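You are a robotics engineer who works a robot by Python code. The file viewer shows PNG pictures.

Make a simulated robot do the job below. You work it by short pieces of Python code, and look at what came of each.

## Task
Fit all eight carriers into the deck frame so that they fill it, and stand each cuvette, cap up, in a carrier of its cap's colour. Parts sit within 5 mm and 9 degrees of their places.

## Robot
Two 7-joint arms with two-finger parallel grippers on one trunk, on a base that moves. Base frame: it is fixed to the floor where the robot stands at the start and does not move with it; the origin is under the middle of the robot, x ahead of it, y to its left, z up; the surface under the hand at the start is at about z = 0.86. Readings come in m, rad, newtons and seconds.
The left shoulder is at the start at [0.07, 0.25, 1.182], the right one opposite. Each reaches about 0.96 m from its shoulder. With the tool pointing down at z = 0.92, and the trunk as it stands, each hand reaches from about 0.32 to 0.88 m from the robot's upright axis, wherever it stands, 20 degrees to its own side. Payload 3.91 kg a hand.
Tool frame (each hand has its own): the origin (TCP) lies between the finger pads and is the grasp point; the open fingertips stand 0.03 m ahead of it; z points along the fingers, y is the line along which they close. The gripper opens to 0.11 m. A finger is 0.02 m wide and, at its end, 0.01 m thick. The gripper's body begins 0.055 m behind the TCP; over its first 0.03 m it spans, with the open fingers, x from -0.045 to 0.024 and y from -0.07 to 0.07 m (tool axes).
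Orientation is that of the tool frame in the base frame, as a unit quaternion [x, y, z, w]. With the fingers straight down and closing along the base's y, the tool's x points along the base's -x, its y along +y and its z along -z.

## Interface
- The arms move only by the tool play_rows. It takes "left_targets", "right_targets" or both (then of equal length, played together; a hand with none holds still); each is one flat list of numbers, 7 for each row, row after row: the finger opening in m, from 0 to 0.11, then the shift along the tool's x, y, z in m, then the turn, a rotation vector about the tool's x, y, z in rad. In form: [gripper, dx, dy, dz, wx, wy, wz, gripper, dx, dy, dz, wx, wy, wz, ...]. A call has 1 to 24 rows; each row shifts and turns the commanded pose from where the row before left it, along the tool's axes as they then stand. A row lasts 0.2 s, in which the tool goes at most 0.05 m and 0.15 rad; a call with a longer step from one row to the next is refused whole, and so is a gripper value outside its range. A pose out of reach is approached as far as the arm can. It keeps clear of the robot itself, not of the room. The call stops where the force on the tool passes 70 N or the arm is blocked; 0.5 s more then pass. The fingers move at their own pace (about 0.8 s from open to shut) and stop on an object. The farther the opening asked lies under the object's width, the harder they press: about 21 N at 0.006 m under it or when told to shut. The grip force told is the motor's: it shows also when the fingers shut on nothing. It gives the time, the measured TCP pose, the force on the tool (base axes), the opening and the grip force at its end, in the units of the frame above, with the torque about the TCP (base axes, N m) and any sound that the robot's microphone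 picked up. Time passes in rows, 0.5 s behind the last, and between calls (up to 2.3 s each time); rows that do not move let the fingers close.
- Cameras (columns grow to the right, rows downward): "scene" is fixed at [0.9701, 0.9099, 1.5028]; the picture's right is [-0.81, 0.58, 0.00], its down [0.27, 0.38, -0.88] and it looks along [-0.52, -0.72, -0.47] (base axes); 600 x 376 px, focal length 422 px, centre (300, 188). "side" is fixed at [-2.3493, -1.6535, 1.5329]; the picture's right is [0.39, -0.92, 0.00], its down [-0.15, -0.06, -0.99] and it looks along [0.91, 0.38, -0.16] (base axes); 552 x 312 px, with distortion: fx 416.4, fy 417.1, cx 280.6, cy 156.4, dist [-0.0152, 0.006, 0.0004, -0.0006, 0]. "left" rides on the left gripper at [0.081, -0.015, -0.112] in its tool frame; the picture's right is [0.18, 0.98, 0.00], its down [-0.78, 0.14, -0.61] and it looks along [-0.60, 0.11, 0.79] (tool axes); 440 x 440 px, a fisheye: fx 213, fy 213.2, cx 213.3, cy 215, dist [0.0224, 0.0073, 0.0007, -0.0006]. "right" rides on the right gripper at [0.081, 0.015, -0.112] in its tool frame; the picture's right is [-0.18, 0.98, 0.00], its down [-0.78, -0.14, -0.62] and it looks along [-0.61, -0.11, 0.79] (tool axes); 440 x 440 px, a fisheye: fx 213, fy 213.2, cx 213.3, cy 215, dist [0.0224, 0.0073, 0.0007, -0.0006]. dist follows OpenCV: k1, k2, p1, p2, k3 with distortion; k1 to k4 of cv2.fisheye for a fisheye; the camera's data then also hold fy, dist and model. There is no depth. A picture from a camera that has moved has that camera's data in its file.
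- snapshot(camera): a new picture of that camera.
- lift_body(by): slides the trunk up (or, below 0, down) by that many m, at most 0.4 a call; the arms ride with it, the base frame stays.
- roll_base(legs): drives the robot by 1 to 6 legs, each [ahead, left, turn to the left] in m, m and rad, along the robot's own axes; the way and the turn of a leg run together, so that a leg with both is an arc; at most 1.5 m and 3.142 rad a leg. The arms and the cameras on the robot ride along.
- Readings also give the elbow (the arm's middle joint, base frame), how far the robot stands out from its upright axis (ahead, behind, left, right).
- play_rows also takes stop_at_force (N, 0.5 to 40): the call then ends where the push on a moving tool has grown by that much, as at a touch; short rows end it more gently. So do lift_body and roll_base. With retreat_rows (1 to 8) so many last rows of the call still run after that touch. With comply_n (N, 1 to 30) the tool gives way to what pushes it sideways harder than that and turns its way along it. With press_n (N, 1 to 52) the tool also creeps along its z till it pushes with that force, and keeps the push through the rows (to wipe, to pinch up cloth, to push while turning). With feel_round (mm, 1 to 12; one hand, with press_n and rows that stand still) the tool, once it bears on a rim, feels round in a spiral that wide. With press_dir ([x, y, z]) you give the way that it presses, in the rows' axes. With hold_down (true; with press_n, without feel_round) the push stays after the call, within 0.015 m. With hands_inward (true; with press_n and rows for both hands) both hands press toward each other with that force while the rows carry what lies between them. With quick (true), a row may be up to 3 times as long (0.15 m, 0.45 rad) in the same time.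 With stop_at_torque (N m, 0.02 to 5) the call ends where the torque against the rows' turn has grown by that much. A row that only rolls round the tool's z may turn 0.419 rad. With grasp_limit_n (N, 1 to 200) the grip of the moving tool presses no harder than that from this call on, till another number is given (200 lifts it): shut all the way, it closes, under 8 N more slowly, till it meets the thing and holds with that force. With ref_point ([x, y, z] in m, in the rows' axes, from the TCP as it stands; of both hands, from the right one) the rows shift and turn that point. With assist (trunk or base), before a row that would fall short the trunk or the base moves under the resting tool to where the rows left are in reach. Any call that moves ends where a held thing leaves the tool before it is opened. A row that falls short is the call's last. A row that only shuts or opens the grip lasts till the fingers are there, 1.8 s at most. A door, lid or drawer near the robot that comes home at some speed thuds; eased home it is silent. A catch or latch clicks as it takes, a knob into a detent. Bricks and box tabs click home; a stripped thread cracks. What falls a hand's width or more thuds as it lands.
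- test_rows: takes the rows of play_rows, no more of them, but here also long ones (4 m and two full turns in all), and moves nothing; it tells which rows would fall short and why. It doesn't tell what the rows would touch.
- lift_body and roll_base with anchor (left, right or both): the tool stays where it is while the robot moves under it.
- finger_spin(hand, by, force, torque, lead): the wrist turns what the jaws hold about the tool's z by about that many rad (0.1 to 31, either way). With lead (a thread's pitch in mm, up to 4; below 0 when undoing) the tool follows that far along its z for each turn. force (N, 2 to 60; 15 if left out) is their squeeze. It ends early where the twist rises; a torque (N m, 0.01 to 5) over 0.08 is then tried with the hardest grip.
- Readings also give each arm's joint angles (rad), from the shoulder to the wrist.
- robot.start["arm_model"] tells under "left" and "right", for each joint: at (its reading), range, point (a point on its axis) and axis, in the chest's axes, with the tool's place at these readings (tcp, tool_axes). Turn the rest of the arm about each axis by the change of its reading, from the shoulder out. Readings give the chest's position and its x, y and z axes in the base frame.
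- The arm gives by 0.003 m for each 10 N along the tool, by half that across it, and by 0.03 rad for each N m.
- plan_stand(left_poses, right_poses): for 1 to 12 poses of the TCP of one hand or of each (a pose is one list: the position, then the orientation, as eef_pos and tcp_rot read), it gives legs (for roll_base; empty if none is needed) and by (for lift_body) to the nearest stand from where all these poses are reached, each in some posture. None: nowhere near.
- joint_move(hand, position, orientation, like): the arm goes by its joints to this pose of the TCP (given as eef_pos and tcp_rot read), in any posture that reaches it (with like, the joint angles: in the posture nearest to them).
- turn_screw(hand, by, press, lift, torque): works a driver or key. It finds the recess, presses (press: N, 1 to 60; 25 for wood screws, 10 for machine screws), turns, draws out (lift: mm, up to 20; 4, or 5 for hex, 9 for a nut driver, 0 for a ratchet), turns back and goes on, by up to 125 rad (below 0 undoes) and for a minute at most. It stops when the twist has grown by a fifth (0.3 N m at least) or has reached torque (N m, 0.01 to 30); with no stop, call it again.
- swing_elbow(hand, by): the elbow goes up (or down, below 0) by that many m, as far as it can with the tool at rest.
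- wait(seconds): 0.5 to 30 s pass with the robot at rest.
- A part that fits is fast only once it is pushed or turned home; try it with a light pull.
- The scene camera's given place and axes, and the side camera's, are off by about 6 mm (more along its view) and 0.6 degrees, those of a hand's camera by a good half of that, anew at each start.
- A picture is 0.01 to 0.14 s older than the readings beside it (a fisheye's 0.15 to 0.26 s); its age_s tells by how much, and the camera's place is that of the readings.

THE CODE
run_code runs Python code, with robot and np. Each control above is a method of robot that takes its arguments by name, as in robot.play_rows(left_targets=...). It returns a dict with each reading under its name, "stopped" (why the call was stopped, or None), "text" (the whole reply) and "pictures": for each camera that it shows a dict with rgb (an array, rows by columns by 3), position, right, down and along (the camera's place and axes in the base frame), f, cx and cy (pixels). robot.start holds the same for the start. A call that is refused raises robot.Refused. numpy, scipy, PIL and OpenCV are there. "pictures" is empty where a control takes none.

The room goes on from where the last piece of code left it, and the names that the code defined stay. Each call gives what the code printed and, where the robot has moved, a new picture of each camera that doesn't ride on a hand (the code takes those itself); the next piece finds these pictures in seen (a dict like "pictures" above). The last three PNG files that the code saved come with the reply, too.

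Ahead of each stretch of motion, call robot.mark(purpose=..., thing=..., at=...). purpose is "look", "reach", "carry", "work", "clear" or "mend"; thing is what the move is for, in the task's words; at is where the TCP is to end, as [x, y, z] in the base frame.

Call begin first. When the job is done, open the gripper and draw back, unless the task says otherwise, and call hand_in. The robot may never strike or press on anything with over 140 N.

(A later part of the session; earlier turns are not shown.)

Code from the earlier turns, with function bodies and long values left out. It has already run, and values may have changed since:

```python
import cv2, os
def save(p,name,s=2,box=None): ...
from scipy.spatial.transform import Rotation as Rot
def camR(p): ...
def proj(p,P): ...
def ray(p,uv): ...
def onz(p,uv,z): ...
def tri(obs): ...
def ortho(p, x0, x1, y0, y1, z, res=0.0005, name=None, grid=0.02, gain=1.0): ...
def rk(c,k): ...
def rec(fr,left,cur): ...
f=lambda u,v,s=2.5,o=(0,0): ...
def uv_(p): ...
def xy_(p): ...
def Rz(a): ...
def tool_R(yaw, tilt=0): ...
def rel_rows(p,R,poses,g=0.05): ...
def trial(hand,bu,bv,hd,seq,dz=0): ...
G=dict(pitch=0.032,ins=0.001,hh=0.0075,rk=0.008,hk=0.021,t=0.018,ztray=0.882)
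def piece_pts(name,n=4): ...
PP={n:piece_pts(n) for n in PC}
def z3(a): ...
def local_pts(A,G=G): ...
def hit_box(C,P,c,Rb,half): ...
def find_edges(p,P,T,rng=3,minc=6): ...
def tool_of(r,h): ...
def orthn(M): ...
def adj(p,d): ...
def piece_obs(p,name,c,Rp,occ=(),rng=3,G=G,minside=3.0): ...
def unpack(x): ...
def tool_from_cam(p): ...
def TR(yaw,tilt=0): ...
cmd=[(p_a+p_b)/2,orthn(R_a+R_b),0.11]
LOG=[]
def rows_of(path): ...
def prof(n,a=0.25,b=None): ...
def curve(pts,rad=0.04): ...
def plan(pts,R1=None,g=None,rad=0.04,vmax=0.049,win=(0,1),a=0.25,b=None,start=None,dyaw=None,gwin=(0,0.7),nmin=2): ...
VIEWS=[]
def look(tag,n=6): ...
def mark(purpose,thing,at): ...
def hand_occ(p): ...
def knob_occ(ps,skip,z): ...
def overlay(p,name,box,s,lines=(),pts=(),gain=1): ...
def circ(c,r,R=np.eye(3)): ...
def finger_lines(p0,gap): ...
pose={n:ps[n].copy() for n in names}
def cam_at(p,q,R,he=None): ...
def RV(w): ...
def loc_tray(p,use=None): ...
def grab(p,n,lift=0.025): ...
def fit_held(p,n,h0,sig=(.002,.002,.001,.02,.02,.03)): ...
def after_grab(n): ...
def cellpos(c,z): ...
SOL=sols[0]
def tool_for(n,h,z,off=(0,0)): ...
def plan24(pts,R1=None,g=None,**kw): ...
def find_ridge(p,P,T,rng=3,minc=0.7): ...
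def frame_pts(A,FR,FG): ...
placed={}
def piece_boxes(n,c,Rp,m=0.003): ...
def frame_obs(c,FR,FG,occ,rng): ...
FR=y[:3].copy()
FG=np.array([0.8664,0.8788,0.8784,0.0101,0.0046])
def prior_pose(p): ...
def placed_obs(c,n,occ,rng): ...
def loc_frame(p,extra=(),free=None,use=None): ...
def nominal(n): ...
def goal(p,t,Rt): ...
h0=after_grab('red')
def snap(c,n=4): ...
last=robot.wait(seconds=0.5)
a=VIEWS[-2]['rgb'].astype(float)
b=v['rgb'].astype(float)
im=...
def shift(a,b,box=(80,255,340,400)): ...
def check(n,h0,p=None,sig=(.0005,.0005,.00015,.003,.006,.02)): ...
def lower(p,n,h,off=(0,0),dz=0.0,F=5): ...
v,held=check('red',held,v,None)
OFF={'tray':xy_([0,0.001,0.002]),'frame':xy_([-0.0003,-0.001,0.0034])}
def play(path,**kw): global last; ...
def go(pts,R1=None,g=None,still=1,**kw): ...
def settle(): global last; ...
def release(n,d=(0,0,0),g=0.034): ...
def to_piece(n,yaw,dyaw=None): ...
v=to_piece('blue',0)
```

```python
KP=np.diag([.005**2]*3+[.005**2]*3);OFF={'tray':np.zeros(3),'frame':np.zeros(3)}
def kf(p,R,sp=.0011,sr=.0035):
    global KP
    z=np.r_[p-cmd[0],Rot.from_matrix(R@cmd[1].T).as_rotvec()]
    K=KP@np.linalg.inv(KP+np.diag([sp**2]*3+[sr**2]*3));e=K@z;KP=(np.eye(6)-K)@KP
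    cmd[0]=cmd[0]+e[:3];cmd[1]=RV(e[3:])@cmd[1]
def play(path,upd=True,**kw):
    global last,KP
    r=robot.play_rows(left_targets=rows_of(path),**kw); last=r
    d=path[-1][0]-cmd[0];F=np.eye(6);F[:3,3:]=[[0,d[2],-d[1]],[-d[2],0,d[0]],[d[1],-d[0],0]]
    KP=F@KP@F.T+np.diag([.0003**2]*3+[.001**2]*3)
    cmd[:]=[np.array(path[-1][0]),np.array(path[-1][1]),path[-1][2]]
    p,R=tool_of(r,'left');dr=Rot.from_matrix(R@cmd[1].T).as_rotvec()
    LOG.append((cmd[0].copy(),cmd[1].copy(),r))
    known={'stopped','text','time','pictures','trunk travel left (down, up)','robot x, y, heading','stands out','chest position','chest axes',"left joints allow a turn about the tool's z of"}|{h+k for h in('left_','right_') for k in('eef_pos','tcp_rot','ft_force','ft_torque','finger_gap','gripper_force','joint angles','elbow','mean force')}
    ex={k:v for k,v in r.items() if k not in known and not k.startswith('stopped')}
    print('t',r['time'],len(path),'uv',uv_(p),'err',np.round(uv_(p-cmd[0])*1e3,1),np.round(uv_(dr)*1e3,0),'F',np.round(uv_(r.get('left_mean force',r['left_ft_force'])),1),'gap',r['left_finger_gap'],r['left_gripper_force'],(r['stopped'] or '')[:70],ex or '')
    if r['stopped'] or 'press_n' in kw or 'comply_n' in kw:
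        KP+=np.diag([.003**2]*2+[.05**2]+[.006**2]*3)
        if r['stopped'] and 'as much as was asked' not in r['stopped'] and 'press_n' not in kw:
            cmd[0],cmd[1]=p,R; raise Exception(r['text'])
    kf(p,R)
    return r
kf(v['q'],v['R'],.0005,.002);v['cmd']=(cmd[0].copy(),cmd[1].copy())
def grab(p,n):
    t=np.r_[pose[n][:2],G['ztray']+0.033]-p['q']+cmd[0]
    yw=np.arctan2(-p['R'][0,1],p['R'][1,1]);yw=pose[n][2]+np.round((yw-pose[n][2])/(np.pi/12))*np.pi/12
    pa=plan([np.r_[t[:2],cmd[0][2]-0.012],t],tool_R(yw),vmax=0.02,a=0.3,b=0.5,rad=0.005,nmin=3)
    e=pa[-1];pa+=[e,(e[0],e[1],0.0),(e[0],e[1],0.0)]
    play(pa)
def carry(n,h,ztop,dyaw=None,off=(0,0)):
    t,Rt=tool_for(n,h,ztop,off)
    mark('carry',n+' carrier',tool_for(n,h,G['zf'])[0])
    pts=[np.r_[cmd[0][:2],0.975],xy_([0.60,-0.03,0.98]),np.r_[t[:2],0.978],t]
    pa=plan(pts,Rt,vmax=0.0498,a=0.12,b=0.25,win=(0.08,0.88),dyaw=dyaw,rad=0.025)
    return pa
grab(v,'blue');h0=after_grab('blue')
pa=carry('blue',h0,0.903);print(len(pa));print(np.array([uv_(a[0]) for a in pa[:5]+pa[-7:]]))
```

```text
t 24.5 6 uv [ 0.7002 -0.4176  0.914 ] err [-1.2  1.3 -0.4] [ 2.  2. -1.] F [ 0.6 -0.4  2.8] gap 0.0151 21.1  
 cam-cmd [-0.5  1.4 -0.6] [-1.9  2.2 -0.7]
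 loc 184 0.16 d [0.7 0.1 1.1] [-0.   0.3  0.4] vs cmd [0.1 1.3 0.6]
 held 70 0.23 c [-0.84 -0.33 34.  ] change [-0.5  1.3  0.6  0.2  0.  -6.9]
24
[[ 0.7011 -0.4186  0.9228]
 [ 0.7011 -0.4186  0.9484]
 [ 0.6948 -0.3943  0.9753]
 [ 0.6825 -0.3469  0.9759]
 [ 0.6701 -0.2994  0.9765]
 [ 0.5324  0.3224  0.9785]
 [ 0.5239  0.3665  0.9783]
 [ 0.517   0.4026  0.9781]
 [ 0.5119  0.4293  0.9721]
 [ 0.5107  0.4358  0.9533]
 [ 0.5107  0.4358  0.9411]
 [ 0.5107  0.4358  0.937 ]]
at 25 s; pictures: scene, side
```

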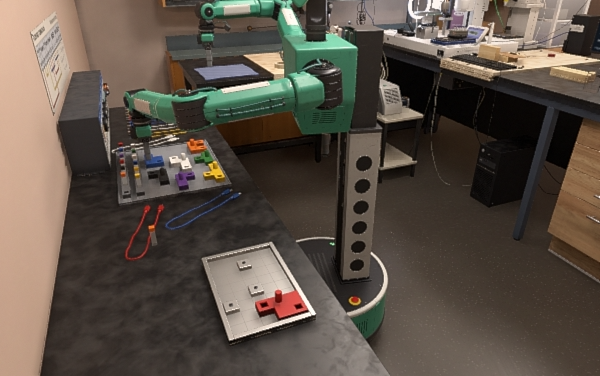

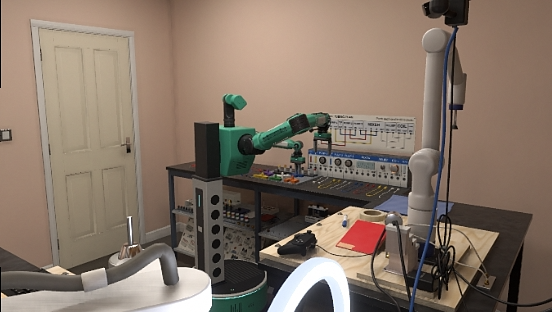

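```python
def carry(n,h,ztop=0.9055,dyaw=None,off=(0,0)):
    t,Rt=tool_for(n,h,ztop,off)
    mark('carry',n+' carrier',tool_for(n,h,G['zf'])[0])
    pts=[np.r_[cmd[0][:2],0.975],xy_([0.60,-0.03,0.98]),np.r_[t[:2],0.978],t]
    for a,b in [(.2,.3),(.15,.27),(.12,.25),(.12,.2),(.1,.17),(.1,.14)]:
        pa=plan(pts,Rt,vmax=0.0498,a=a,b=b,win=(0.08,0.88),dyaw=dyaw,rad=0.025)
        if len(pa)<=24: break
    assert len(pa)<=24,len(pa)
    tr=robot.test_rows(left_targets=rows_of(pa))['text'];assert 'every row' in tr,tr
    k=min(2,24-len(pa));play(pa+pa[-1:]*k)
    if k<1: settle()
def hshow(p,n,h,name='a.png',box=(70,40,370,270),s=3):
    c=cam_at(p,p['q'],p['R']);z=nominal(n)
    pts=[(local_pts(PP[n])@(p['R']@h[1]).T+p['q']+p['R']@h[0],'cyan')]
    for m,z in p['placed'].items(): pts.append((local_pts(PP[m])@Rz(z[2]).T+np.r_[z[:2],G['zf']],'lime'))
    overlay(c,name,box,s,[],pts,gain=1.2)
carry('blue',h0)
v,held=check('blue',h0);hshow(v,'blue',held)
```

```text
t 30.4 24 uv [0.5107 0.4381 0.9376] err [ 0.1  2.4 -1.9] [-3. -0.  5.] F [-1.   0.4 -0.4] gap 0.0151 20.9  
 cam-cmd [ 1.1  1.2 -1.4] [-3.5  0.4  5.2]
 held 70 0.28 c [-0.87 -0.17 33.97] change [-0.   0.2 -0.   0.3 -0.2  0.9]
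 locF [89 36 28] 0.1 d [ 0.5 -1.8  1.9] [-0.7  0.3 -0.8] vs cmd [ 1.2 -0.5  0.9]
   red(3) 1.2 0.4 1
 piece off mm [ 1.04 -0.12 22.57] mrad [-5.4  0.3  3.7]
at 31 s; pictures: scene, side, a.png
```

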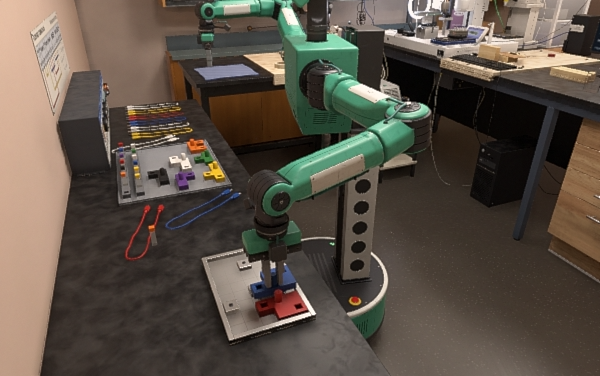

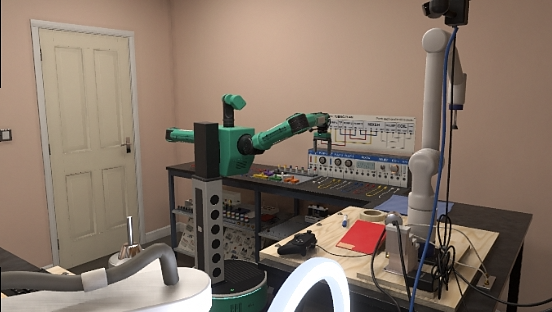

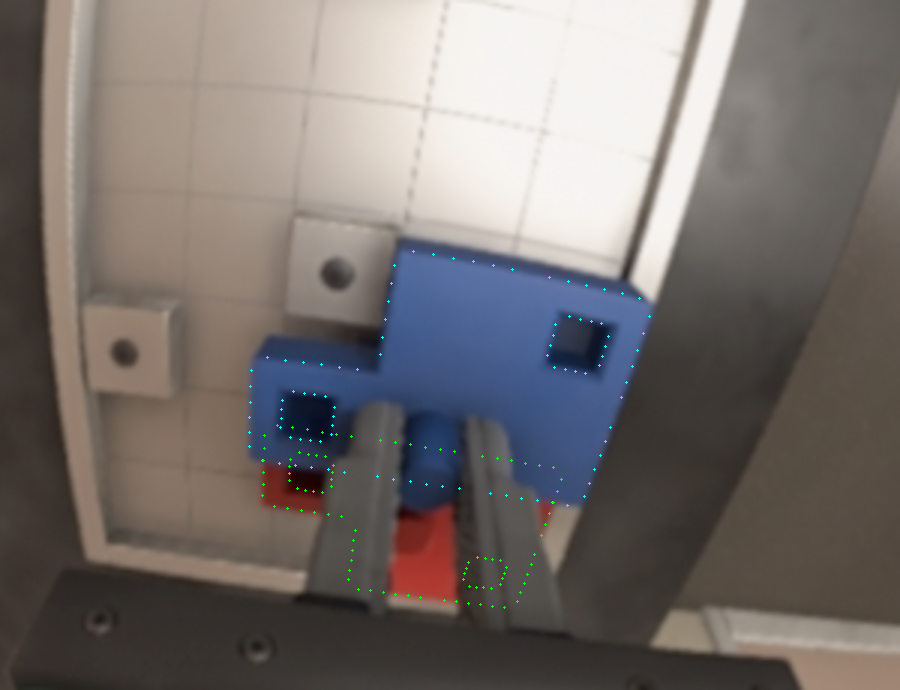

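```python
def lower(p,n,h,off=(0,0),dz=0.0005,F=7):
    t,Rt=goal(p,*tool_for(n,h,G['zf']+dz,off))
    H=cmd[0][2]-t[2]
    hs=[H-0.001,H-0.003,H-0.006]
    while hs[-1]>0.0055: hs.append(hs[-1]-0.004)
    hs+=[hs[-1]*.3,0,0]
    return play([(t+[0,0,k],Rt,cmd[2]) for k in hs],stop_at_force=F)
lower(v,'blue',held)
v,_=check('blue',held);hshow(v,'blue',held)
```

```text
t 32.9 9 uv [0.5087 0.438  0.9162] err [-0.9  1.7  0.2] [-1. -2. -3.] F [ 0.3 -0.   0.2] gap 0.0151 21.3  
 cam-cmd [0.6 1.  0. ] [-1.9  0.1 -3.2]
 held 70 0.2 c [-0.88 -0.3  34.04] change [-0.  -0.1  0.1  1.5  1.1 -1.6]
 locF [82 29 31] 0.12 d [ 0.4 -2.2  1.3] [-0.1  0.5  2.9] vs cmd [ 0.7 -1.1  1.4]
   red(8) 1.4 0.5 1
 piece off mm [-0.55 -0.11  1.03] mrad [ 1.2 -2.6 -3.3]
at 33 s; pictures: scene, side, a.png
```

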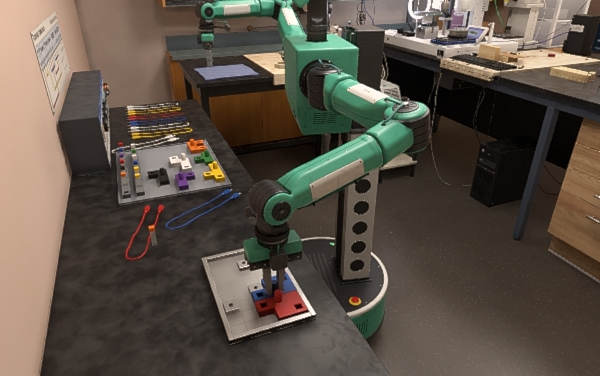

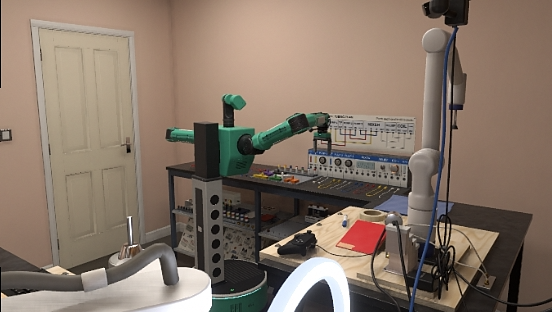

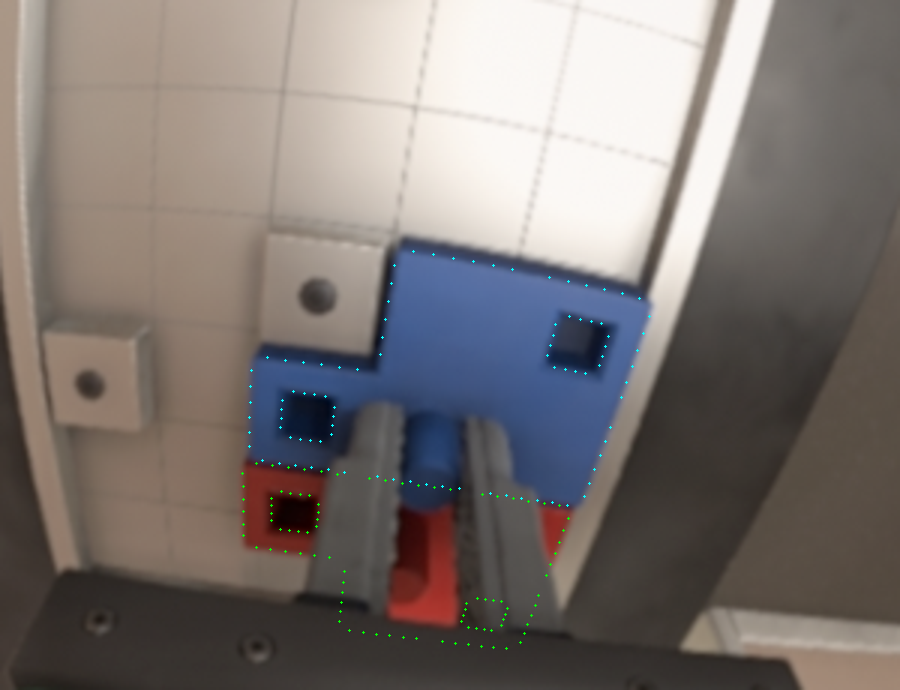

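```python
overlay(v,'a.png',(140,105,310,260),6,gain=1.4)
s_=snap('scene',4);save(s_,'b.png',7,(200,250,330,350))
print([ (round(r['time'],1),r['left_ft_force'],r.get('left_mean force')) for _,_,r in LOG])
```

```text
[(5.2, [0.1, -0.5, 0.8], None), (7.0, [0.5, 0.7, 0.9], [-0.12, 0.53, 1.04]), (12.9, [-1.1, -0.5, -0.4], None), (13.7, [0.0, 0.0, -0.6], None), (16.1, [-0.1, -0.2, -0.9], None), (16.5, [-0.8, -1.1, 1.5], None), (17.1, [-0.2, 1.3, 2.7], [-0.6, -0.6, 2.08]), (22.9, [-0.3, 0.0, -0.2], None), (24.5, [0.3, -0.2, 1.9], [0.48, -0.55, 2.78]), (30.4, [-0.9, 0.6, -0.4], None), (32.9, [0.3, -0.1, 0.2], None)]
at 33 s; pictures: a.png, b.png
```

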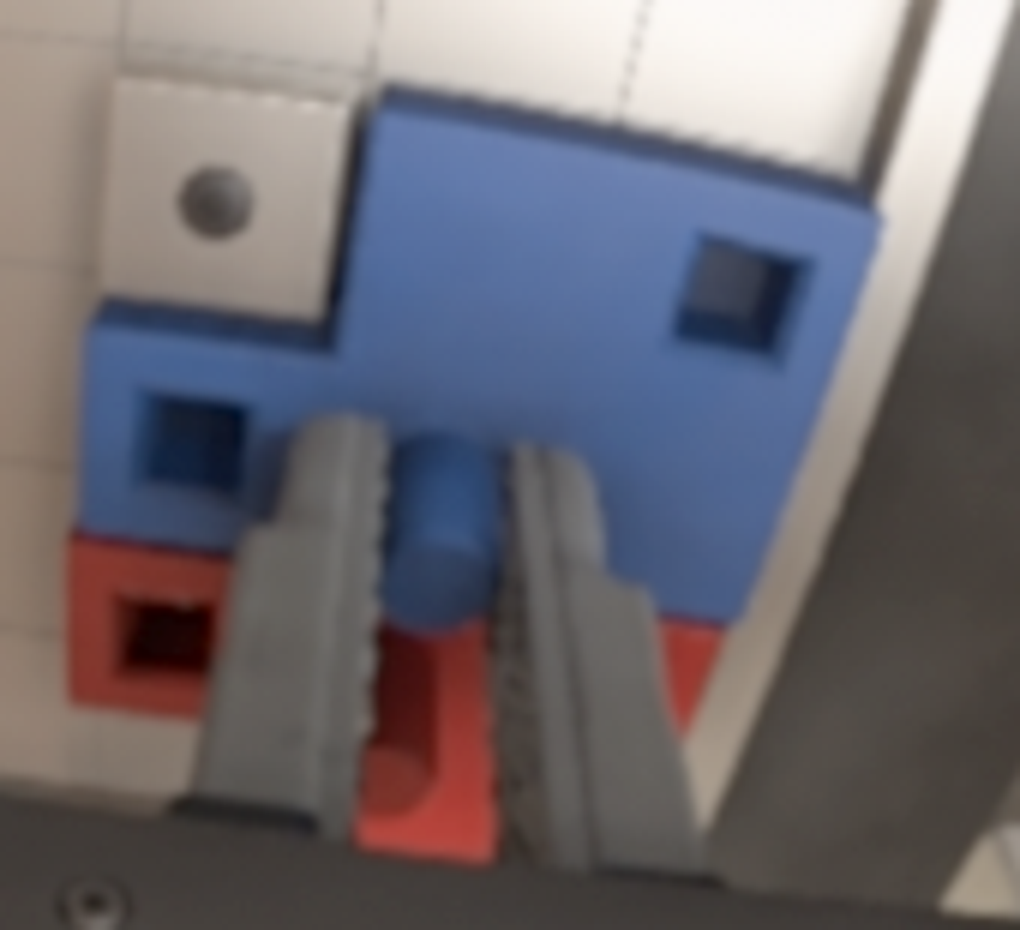

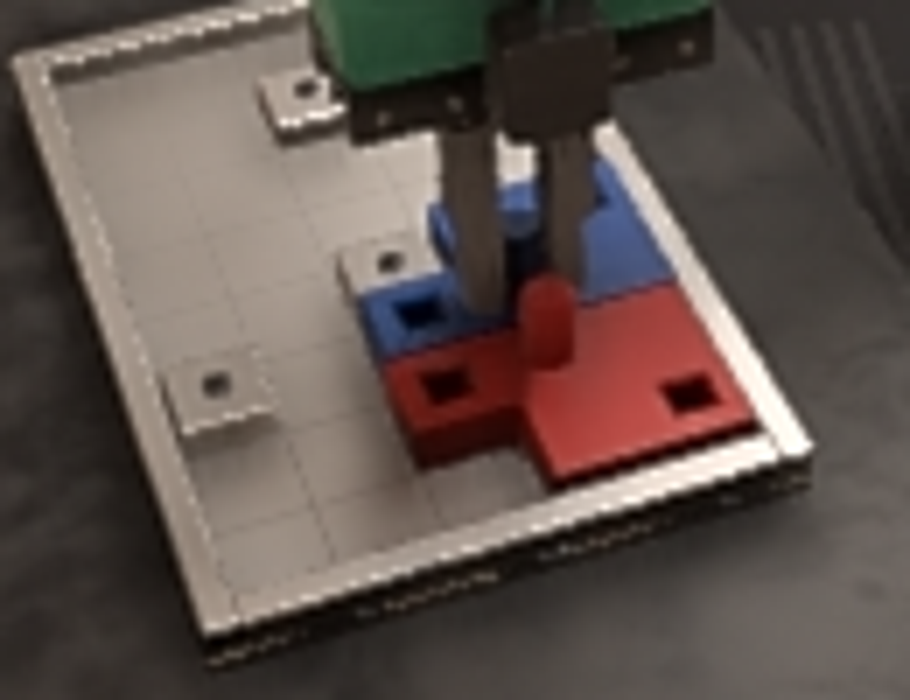

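```python
def release(n,d=(0,0,0),g=0.034):
    t=cmd[0]+xy_(d)
    if np.any(d): play([(t,cmd[1],cmd[2])])
    mark('clear',n,t+[0,0,0.04])
    play([(cmd[0],cmd[1],g)])
release('blue carrier',(0,0,-0.0007))
placed['red']=v['placed']['red'];placed['blue']=nominal('blue')+np.r_[xy_(v['off'][:2]),0]
v=to_piece('purple',0);save(v,'b.png',1.5)
assert np.linalg.norm(v['q'][:2]-pose['purple'][:2])<0.008
grab(v,'purple');h0=after_grab('purple')
assert 0.013<last['left_finger_gap']<0.017
carry('purple',h0)
v,held=check('purple',h0);hshow(v,'purple',held)
```

```text
t 33.2 1 uv [0.5087 0.4379 0.9162] err [-0.7  1.2  0.8] [-1. -1. -3.] F [0.6 1.2 2.9] gap 0.0151 21.0  
t 33.8 1 uv [0.5092 0.4373 0.9149] err [-0.1  0.4 -0.7] [-4.  1. -2.] F [0.2 0.3 2.3] gap 0.0339 0.1  
t 38.4 19 uv [ 0.6176 -0.1984  0.9489] err [ 0.6  0.7 -1.1] [ 2. -2.  5.] F [ 0.3 -0.5  1. ] gap 0.0399 0.1  
 cam-cmd [ 0.9  0.4 -1. ] [ 3.5 -2.1  2.9]
 loc 290 0.25 d [-0.8 -0.8  0.5] [0.7 0.5 0.9] vs cmd [-0.1 -0.4 -0.4]
t 40.0 6 uv [ 0.6169 -0.1999  0.9144] err [-0.2 -1.2 -0.4] [ 2. -2. -5.] F [ 0.1 -1.   2. ] gap 0.0149 21.1  
 cam-cmd [ 0.6  0.6 -2. ] [ 4.3 -0.6 -1.8]
 loc 209 0.24 d [0.3 0.3 1.4] [0.4 1.  0.2] vs cmd [ 0.7  0.5 -0.1]
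 held 60 0.17 c [ 0.59 -0.45 33.61] change [-0.   0.3  0.6 -0.1 -0.   3.2]
t 45.3 23 uv [0.5721 0.5023 0.9397] err [-2.6  1.2  0.6] [-1.  1.  0.] F [-0.   0.3 -0.4] gap 0.0149 21.3  
 cam-cmd [ 0.6  0.2 -1.2] [-0.   1.9 -0.8]
 held 60 0.26 c [ 0.57 -0.11 33.7 ] change [-0.   0.3  0.1  1.9 -3.9  4.4]
 locF [42 24 35] 0.18 d [ 1.2 -0.7  1.1] [1.4 1.1 2.1] vs cmd [ 1.4 -0.3  0.2]
   red(59) 0.6 -0.0 -3 | blue(68) 0.1 -0.5 -5
 piece off mm [-0.3   0.07 23.48] mrad [ 5.1  1.1 -2.1]
at 45 s; pictures: scene, side, b.png, a.png
```

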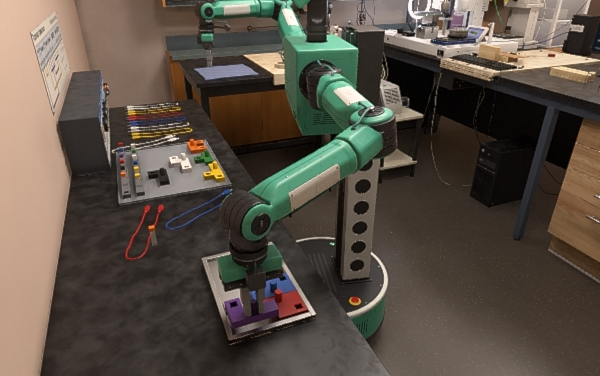

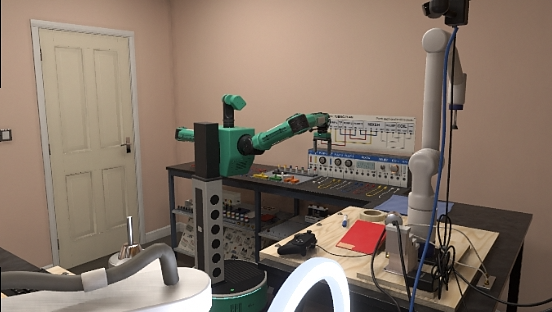

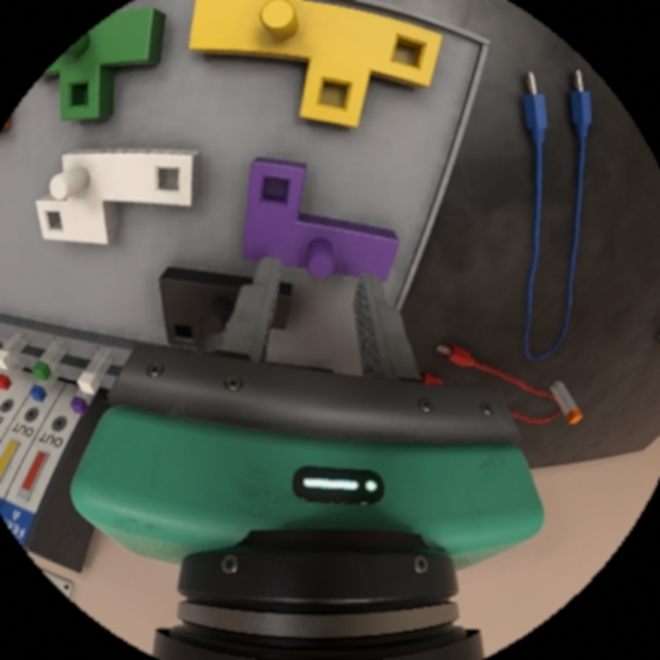

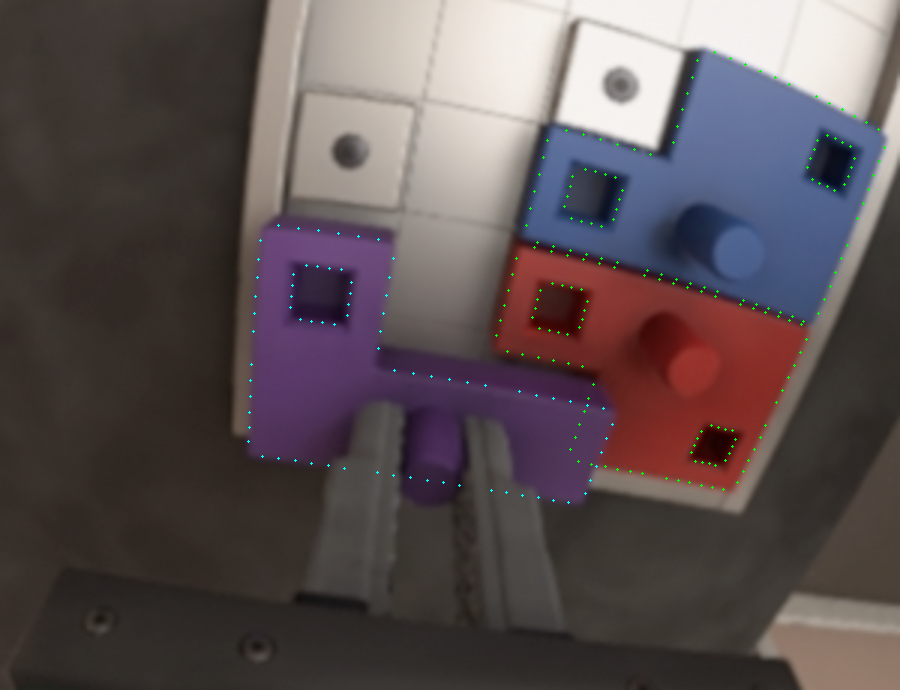

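```python
placed.update(v['placed'])
lower(v,'purple',held,(0.0006,0.0002),dz=0.0002)
v,_=check('purple',held);hshow(v,'purple',held)
```

```text
t 47.1 9 uv [0.5752 0.5012 0.9264] err [ 0.9 -0.5 10.3] [ 4.  2. -3.] F [ 0.   0.4 -0.2] gap 0.0149 21.2 stopped in row 6 (left hand): the force on the tool changed by as much 
 cam-cmd [1.3 0.9 0.2] [-0.   1.9  0.9]
 held 60 0.2 c [ 0.62 -0.26 33.67] change [ 0.1 -0.2 -0.  -0.8  4.8 -2.3]
 locF [40 24 34] 0.17 d [-0.1 -2.1  0.4] [0.8 2.2 0.3] vs cmd [ 0.9 -1.5  0.5]
   red(61) 0.2 -0.5 -12 | blue(71) 0.2 -0.8 -10
 piece off mm [ 0.99 -1.37 10.82] mrad [-1.7  3.4 -0.5]
at 47 s; pictures: scene, side, a.png
```

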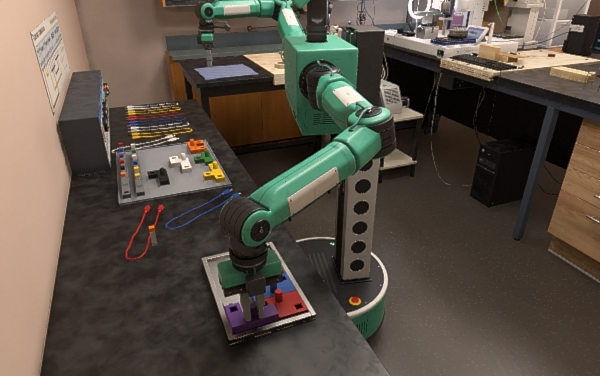

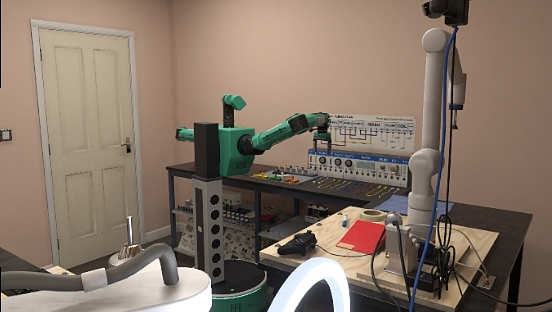

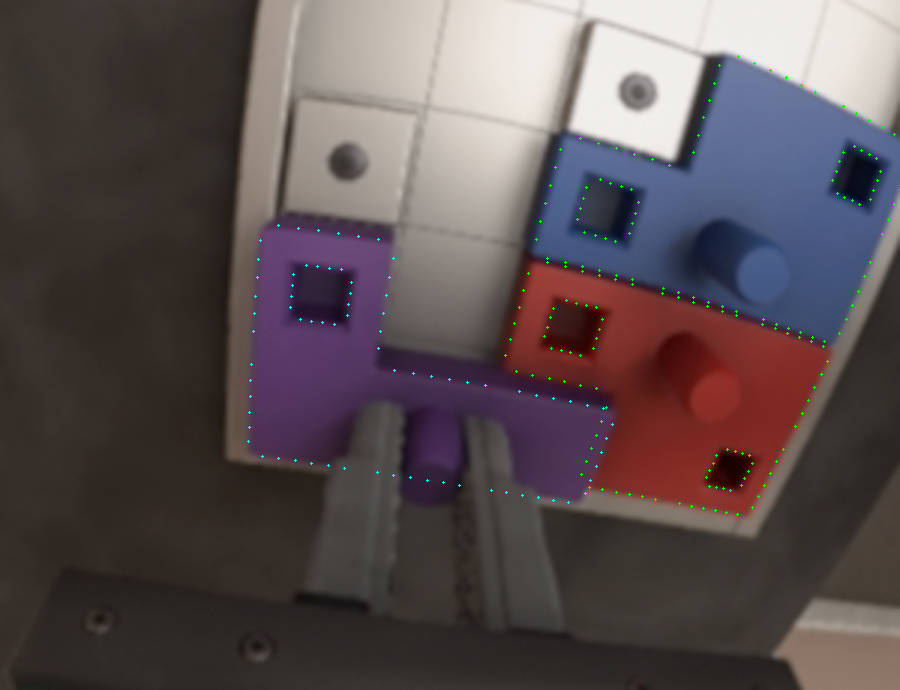

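```python
print(last['text'][:400]);print(last['left_ft_torque'])
t=cmd[0]+xy_([-0.0007,0.0014,0.0003])
play([(t,cmd[1],0.0)]*3)
v,_=check('purple',held);overlay(v,'a.png',(130,60,330,230),5,gain=1.4)
```

```text
time: 47.1
left_eef_pos: [0.6763, 0.3531, 0.9264]
left_tcp_rot: [-0.619, 0.785, 0.002, -0.002]
left_ft_force: [0.1, 0.4, -0.2]
left_ft_torque: [0.02, -0.01, -0.02]
left_finger_gap: 0.0149
left_gripper_force: 21.2
left_joint angles: [1.443, 1.663, -1.649, 1.077, -1.463, 1.401, -1.937]
left_elbow: [0.3155, 0.2861, 1.1807]
right_eef_pos: [0.1632, -0.8893, 1.1531]
right_tcp_rot: [0.23, 0.973, 0.0, -0.
[0.02, -0.01, -0.02]
t 47.9 3 uv [0.5748 0.5048 0.9276] err [0.4 2.2 0.9] [1. 0. 1.] F [-0.2  0.3 -1.4] gap 0.0149 21.1  
 cam-cmd [ 1.1 -0.9 -0.2] [-0.5  1.6 -0.4]
 held 60 0.22 c [ 0.6  -0.25 33.62] change [ 0.  -0.1 -0.1  1.   0.5 -2.9]
 locF [40 24 33] 0.16 d [-0.  -2.2  1.2] [0.7 1.3 0.8] vs cmd [ 0.9 -2.6  1.1]
   red(60) 0.1 -0.7 -13 | blue(71) 0.3 -0.8 -12
 piece off mm [ 0.48 -0.05 12.26] mrad [2.5 0.5 0.3]
at 48 s; pictures: scene, side, a.png
```

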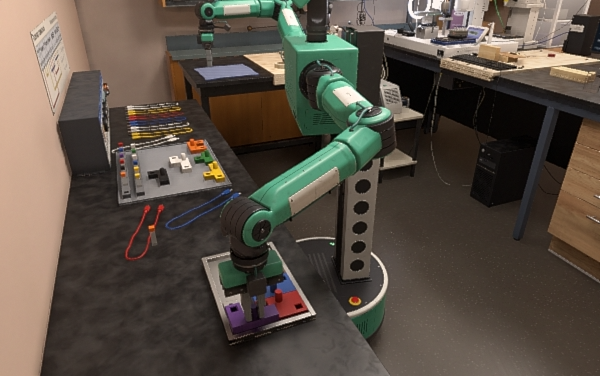

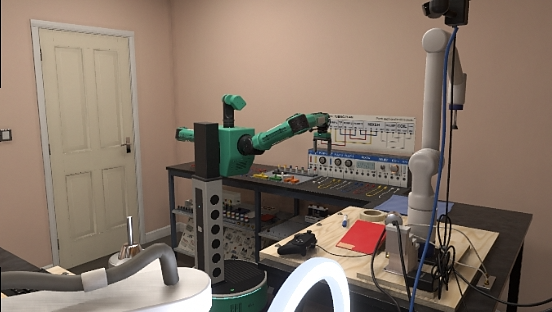

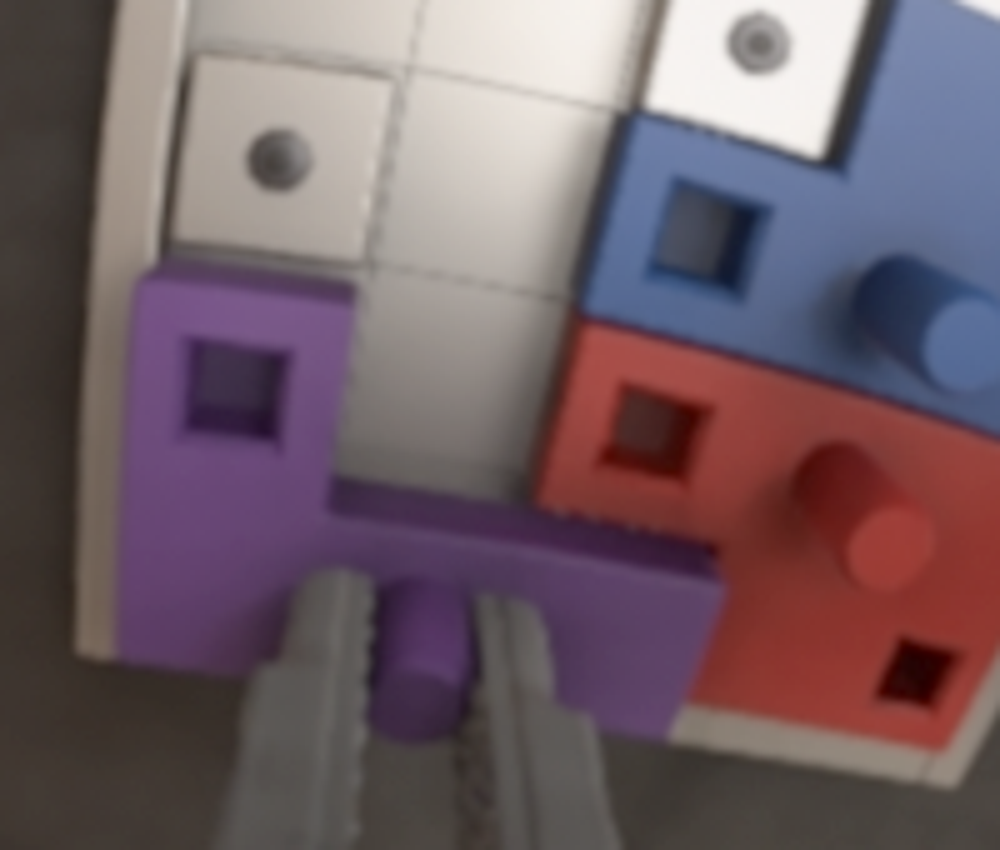

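```python
lower(v,'purple',held,(0.0001,0.0004),dz=0.0002,F=10)
v,_=check('purple',held);hshow(v,'purple',held)
```

```text
t 49.5 7 uv [0.5754 0.5035 0.9159] err [ 1.  -0.7  0.7] [-0. -3.  3.] F [-0.3  0.5 -0.3] gap 0.0149 21.4  
 cam-cmd [ 0.4 -0.3  0.9] [ 0.5 -2.3  5.8]
 held 60 0.17 c [ 0.45 -0.34 33.74] change [-0.1 -0.2  0.   0.8 -0.1  3. ]
 locF [36 24 33] 0.16 d [-0.3 -2.3  1.2] [0.  0.8 0.5] vs cmd [ 0.2 -2.6  2. ]
   red(61) -0.1 -0.5 -4 | blue(71) 0.2 -0.7 -9
 piece off mm [0.2  0.31 1.3 ] mrad [-0.1 -5.8  3. ]
at 50 s; pictures: scene, side, a.png
```

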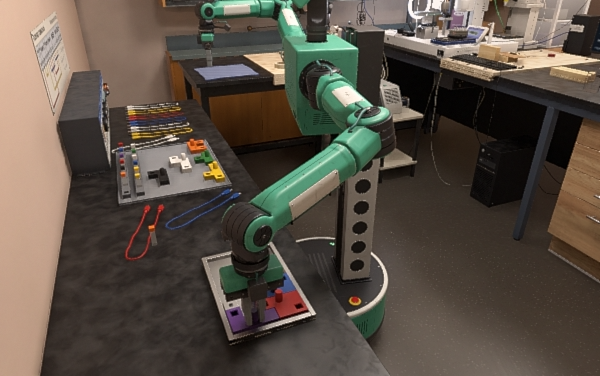

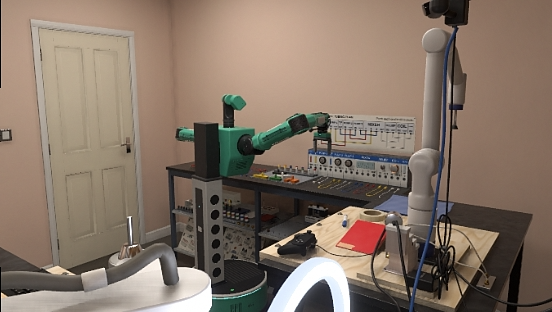

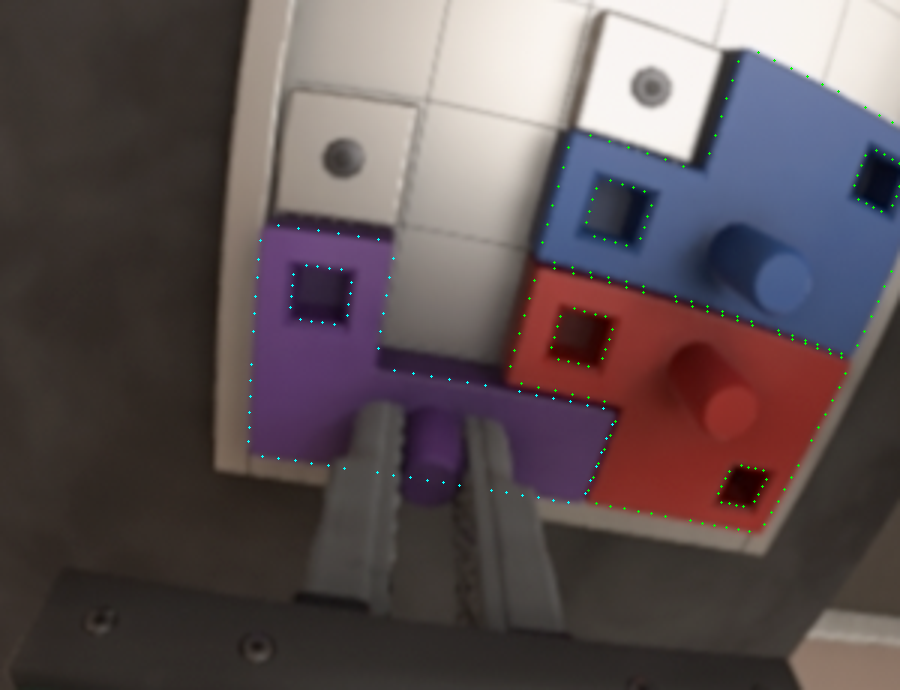

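```python
def done(n,v,dz=-0.0008):
    release(n+' carrier',(0,0,dz) if v['off'][2]>0.0006 else (0,0,0))
    placed.update(v['placed']);placed[n]=nominal(n)+np.r_[xy_(v['off'][:2]),0]
done('purple',v,-0.001)
sh=xy_([-0.0002,0.0021]);FR[:2]+=sh
for n in placed: placed[n][:2]+=sh
FG[:3]-=0.0012;G['zf']-=0.0012
v=to_piece('white',90);save(v,'b.png',2)
```

```text
t 49.9 1 uv [0.5754 0.5035 0.9159] err [ 0.7 -0.5  1.5] [-0. -2.  2.] F [2.  1.  2.6] gap 0.0149 21.1  
t 51.4 1 uv [0.5722 0.5037 0.916 ] err [-2.7 -0.2  1.1] [-0. -1.  4.] F [ 0.1 -0.4  0.7] gap 0.034 0.1  
t 57.1 24 uv [ 0.585  -0.3609  0.9514] err [-0.  -1.4  1.4] [-2.  4.  0.] F [-0.   0.2  0.1] gap 0.04 0.1  
 cam-cmd [ 0.8 -2.   0.5] [-0.5  2.7  1.8]
 loc 248 0.23 d [ 2.5 -0.9  0.1] [-1.8  7.4  1.8] vs cmd [ 3.  -2.7  0.6]
at 57 s; pictures: scene, side, b.png
```

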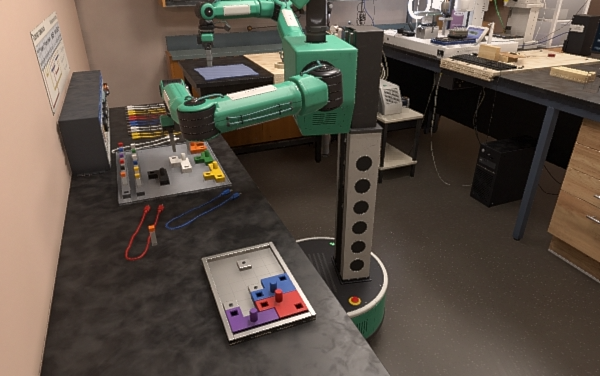

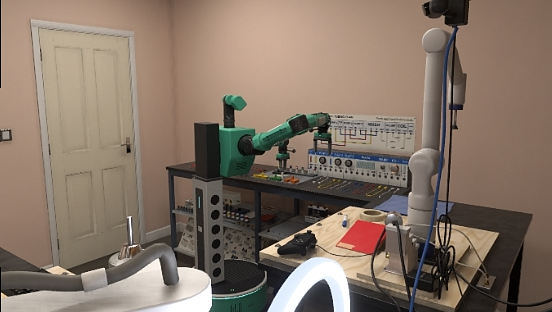

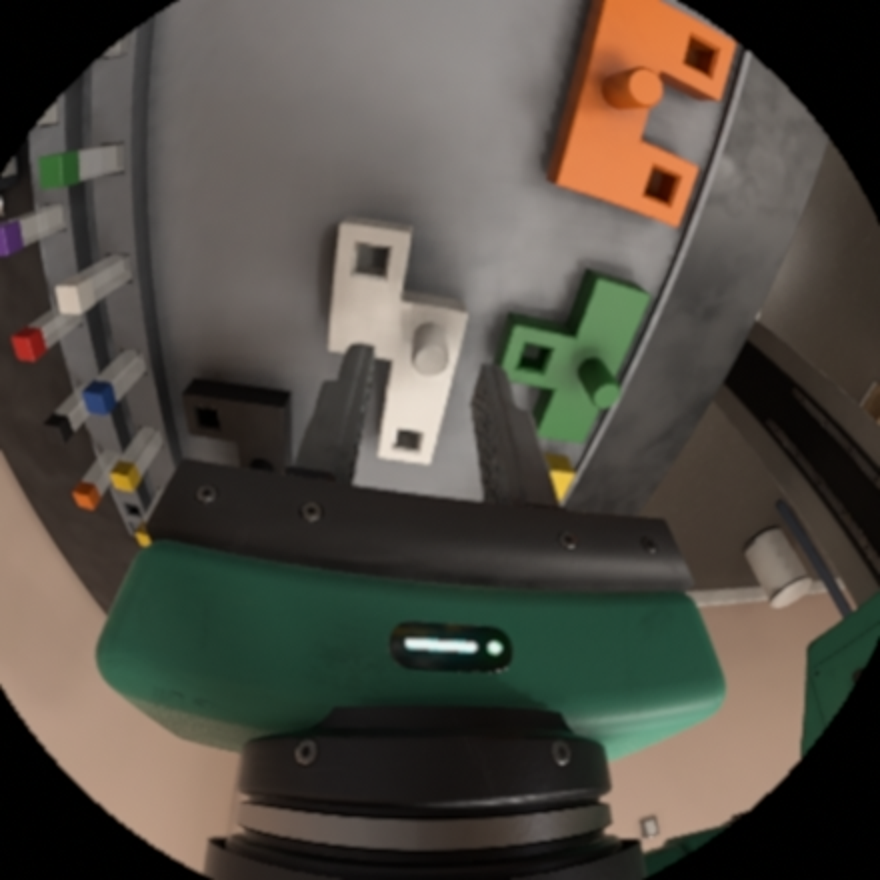

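```python
def carry(n,h,ztop=None,dyaw=None,off=(0,0)):
    t,Rt=tool_for(n,h,G['zf']+0.0225,off)
    mark('carry',n+' carrier',tool_for(n,h,G['zf'])[0])
    pts=[np.r_[cmd[0][:2],0.975],xy_([0.60,-0.03,0.98]),np.r_[t[:2],0.978],t]
    for a,b in [(.2,.3),(.15,.27),(.12,.25),(.12,.2),(.1,.17),(.1,.14)]:
        pa=plan(pts,Rt,vmax=0.0498,a=a,b=b,win=(0.08,0.88),dyaw=dyaw,rad=0.025)
        if len(pa)<=24: break
    assert len(pa)<=24,len(pa)
    tr=robot.test_rows(left_targets=rows_of(pa))['text'];assert 'every row' in tr,tr
    if len(pa)<=21: play(pa+pa[-1:]*3)
    else: play(pa);settle()
w=dict(v);w['q']=(v['q']+prior_pose(v)[0])/2
grab(w,'white');h0=after_grab('white')
assert 0.013<last['left_finger_gap']<0.017
carry('white',h0)
v,held=check('white',h0);hshow(v,'white',held)
```

```text
t 58.8 6 uv [ 0.5813 -0.3586  0.915 ] err [-1.9 -1.3  1.1] [-6. -1.  2.] F [ 0.3  0.1 -0.1] gap 0.0152 20.8  
 cam-cmd [-0.9 -0.7 -0.4] [-2.7 -2.5  2. ]
 loc 118 0.27 d [ 3.6 -1.   1.2] [0.  0.1 0.6] vs cmd [ 2.6 -1.8  1. ]
 held 48 0.23 c [-0.21 -0.29 34.07] change [-0.1 -0.4 -0.1  0.2 -0.   4.5]
t 64.5 23 uv [0.5754 0.4069 0.9375] err [ 1.   0.3 -0.3] [ 2. -1.  0.] F [-0.  -0.3 -1.5] gap 0.0152 21.3  
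 cam-cmd [0.  0.  0.6] [2.6 0.9 0.2]
 held 48 0.16 c [-0.15 -0.24 34.06] change [ 0.1  0.1 -0.   1.3 -1.9 -0.3]
 locF [79 21 36] 0.11 d [0.8 0.3 0.3] [1.2 0.2 1.9] vs cmd [0.8 0.4 0.8]
   red(4) -0.2 -0.5 -4 | blue(46) 0.3 -0.2 -13 | purple(5) 1.0 0.7 9
 piece off mm [ 1.25  0.56 23.23] mrad [ 5.8 -1.   2.2]
at 65 s; pictures: scene, side, a.png
```

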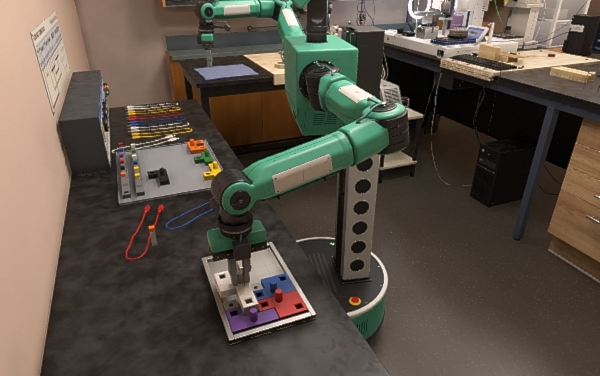

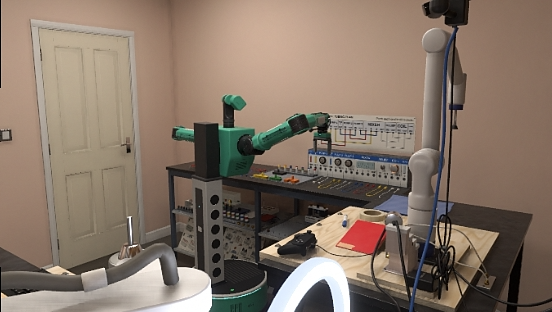

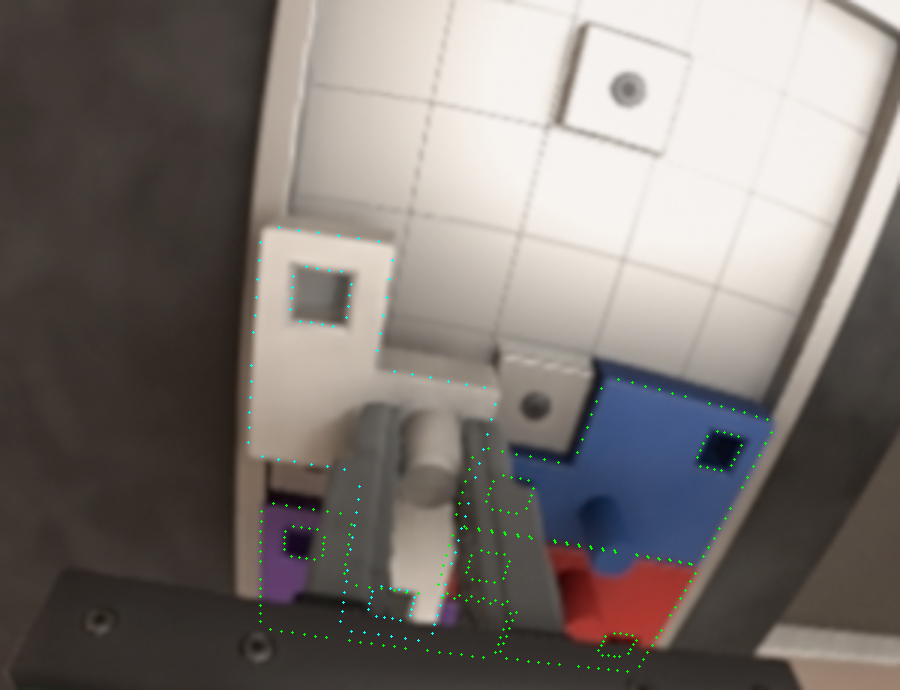

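```python
lower(v,'white',held,(0.0002,-0.0002),dz=0.0001,F=10)
v,_=check('white',held);hshow(v,'white',held)
```

```text
t 66.9 9 uv [0.5761 0.4063 0.9166] err [2.2 0.2 2. ] [3. 2. 3.] F [0.  1.2 3.3] gap 0.0152 20.8  
 cam-cmd [ 1.  -0.1  1.4] [ 1.5 -0.7  2.1]
 held 48 0.14 c [-0.24 -0.22 34.04] change [-0.1  0.  -0.   0.7 -2.1  1.8]
 locF [72 18 33] 0.13 d [-0.1  0.5  0.1] [1.5 1.3 1.5] vs cmd [1.  0.5 1.5]
   red(0) -0.1 -0.5 -4 | blue(46) -0.2 -0.1 -9 | purple(1) 0.2 0.9 5
 piece off mm [0.98 0.05 1.61] mrad [ 2.6  0.2 -0.2]
at 67 s; pictures: scene, side, a.png
```

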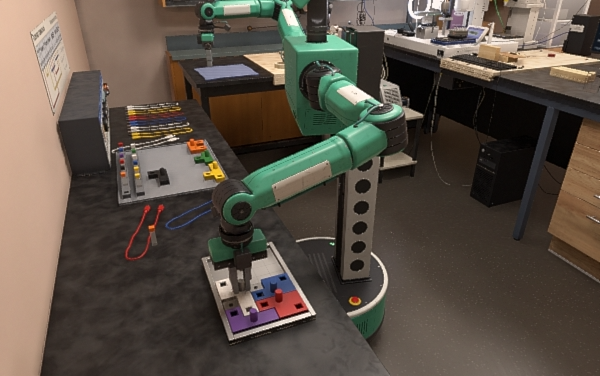

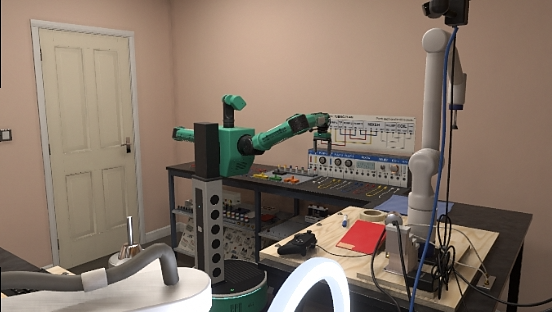

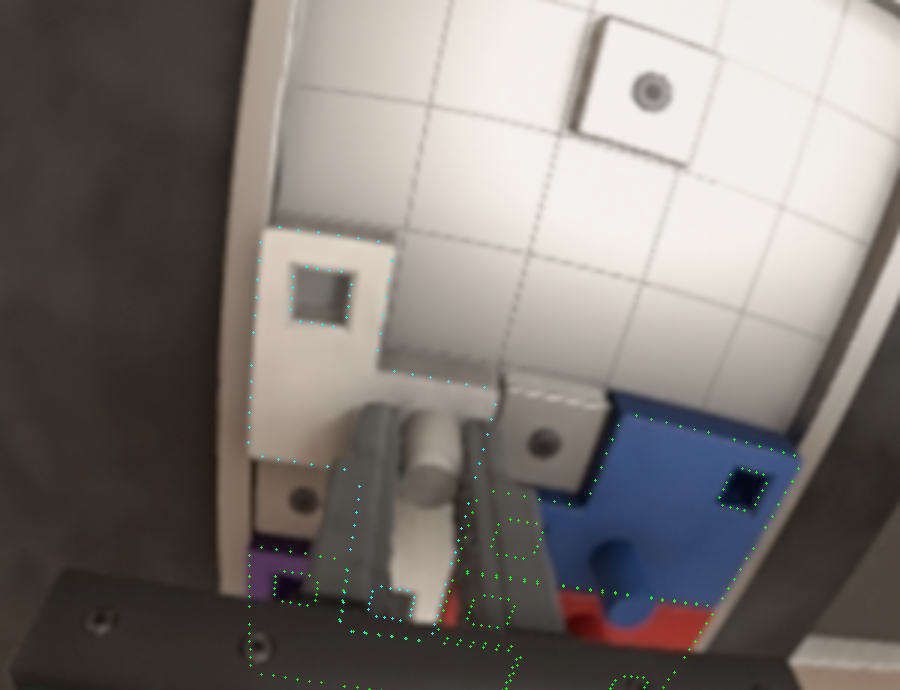

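```python
def done(n,v,dz=0):
    release(n+' carrier',(0,0,dz))
    placed.update(v['placed']);placed[n]=nominal(n)+np.r_[xy_(v['off'][:2]),0]
def to_piece(n,yaw,dyaw=None,bias=(0,0)):
    t=np.r_[pose[n][:2]-xy_(bias),0.950]
    mark('reach',n+' carrier',np.r_[t[:2],0.9145])
    m=xy_([0.60,-0.03,0.975])
    go([np.r_[cmd[0][:2],0.968],m,t],tool_R(pose[n][2]+np.radians(yaw)),0.04,win=(0.1,0.9),gwin=(0.2,0.7),dyaw=dyaw,still=2)
    p=look(n+' hover');loc_tray(p);return p
done('white',v)
v=to_piece('yellow',90,bias=(0.003,-0.001));save(v,'b.png',1.5)
assert np.linalg.norm(v['q'][:2]-pose['yellow'][:2])<0.008
grab(v,'yellow');h0=after_grab('yellow')
assert 0.013<last['left_finger_gap']<0.017
carry('yellow',h0)
v,held=check('yellow',h0);hshow(v,'yellow',held)
```

```text
t 67.5 1 uv [0.5757 0.4059 0.9163] err [ 1.1 -0.2  0.9] [6. 0. 3.] F [-0.1  0.1  2.2] gap 0.0339 0.4  
t 72.4 20 uv [ 0.4901 -0.238   0.9486] err [-1.5  1.3 -1.4] [ 0. -3.  1.] F [-0.1  0.2 -0.3] gap 0.04 0.0  
 cam-cmd [-0.   1.1 -0.8] [-2.5 -0.6  2.7]
 loc 174 0.16 d [ 1.5 -2.9  2. ] [-1.4  5.9  0.8] vs cmd [ 1.3 -1.9  1.2]
t 74.0 6 uv [ 0.4918 -0.2374  0.9126] err [-1.5  0.9 -0.7] [ 2. -1.  1.] F [0.1 0.2 0.1] gap 0.0306 20.9  
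 cam-cmd [-0.8  0.8 -0.4] [-1.   0.5  3.1]
 loc 63 0.39 d [ 0.3 -0.4  2. ] [-0.8  0.1 -8.9] vs cmd [-0.6  0.4  1.6]
 held 21 0.15 c [ 0.91 -0.03 32.98] change [-1.6  2.4 -0.1 -0.   0.1  6.2]
Traceback (most recent call last):
  File "code35", line 15, in <module>
    assert 0.013<last['left_finger_gap']<0.017
           ^^^^^^^^^^^^^^^^^^^^^^^^^^^^^^^^^^^
AssertionError
at 74 s; pictures: scene, side, b.png
```

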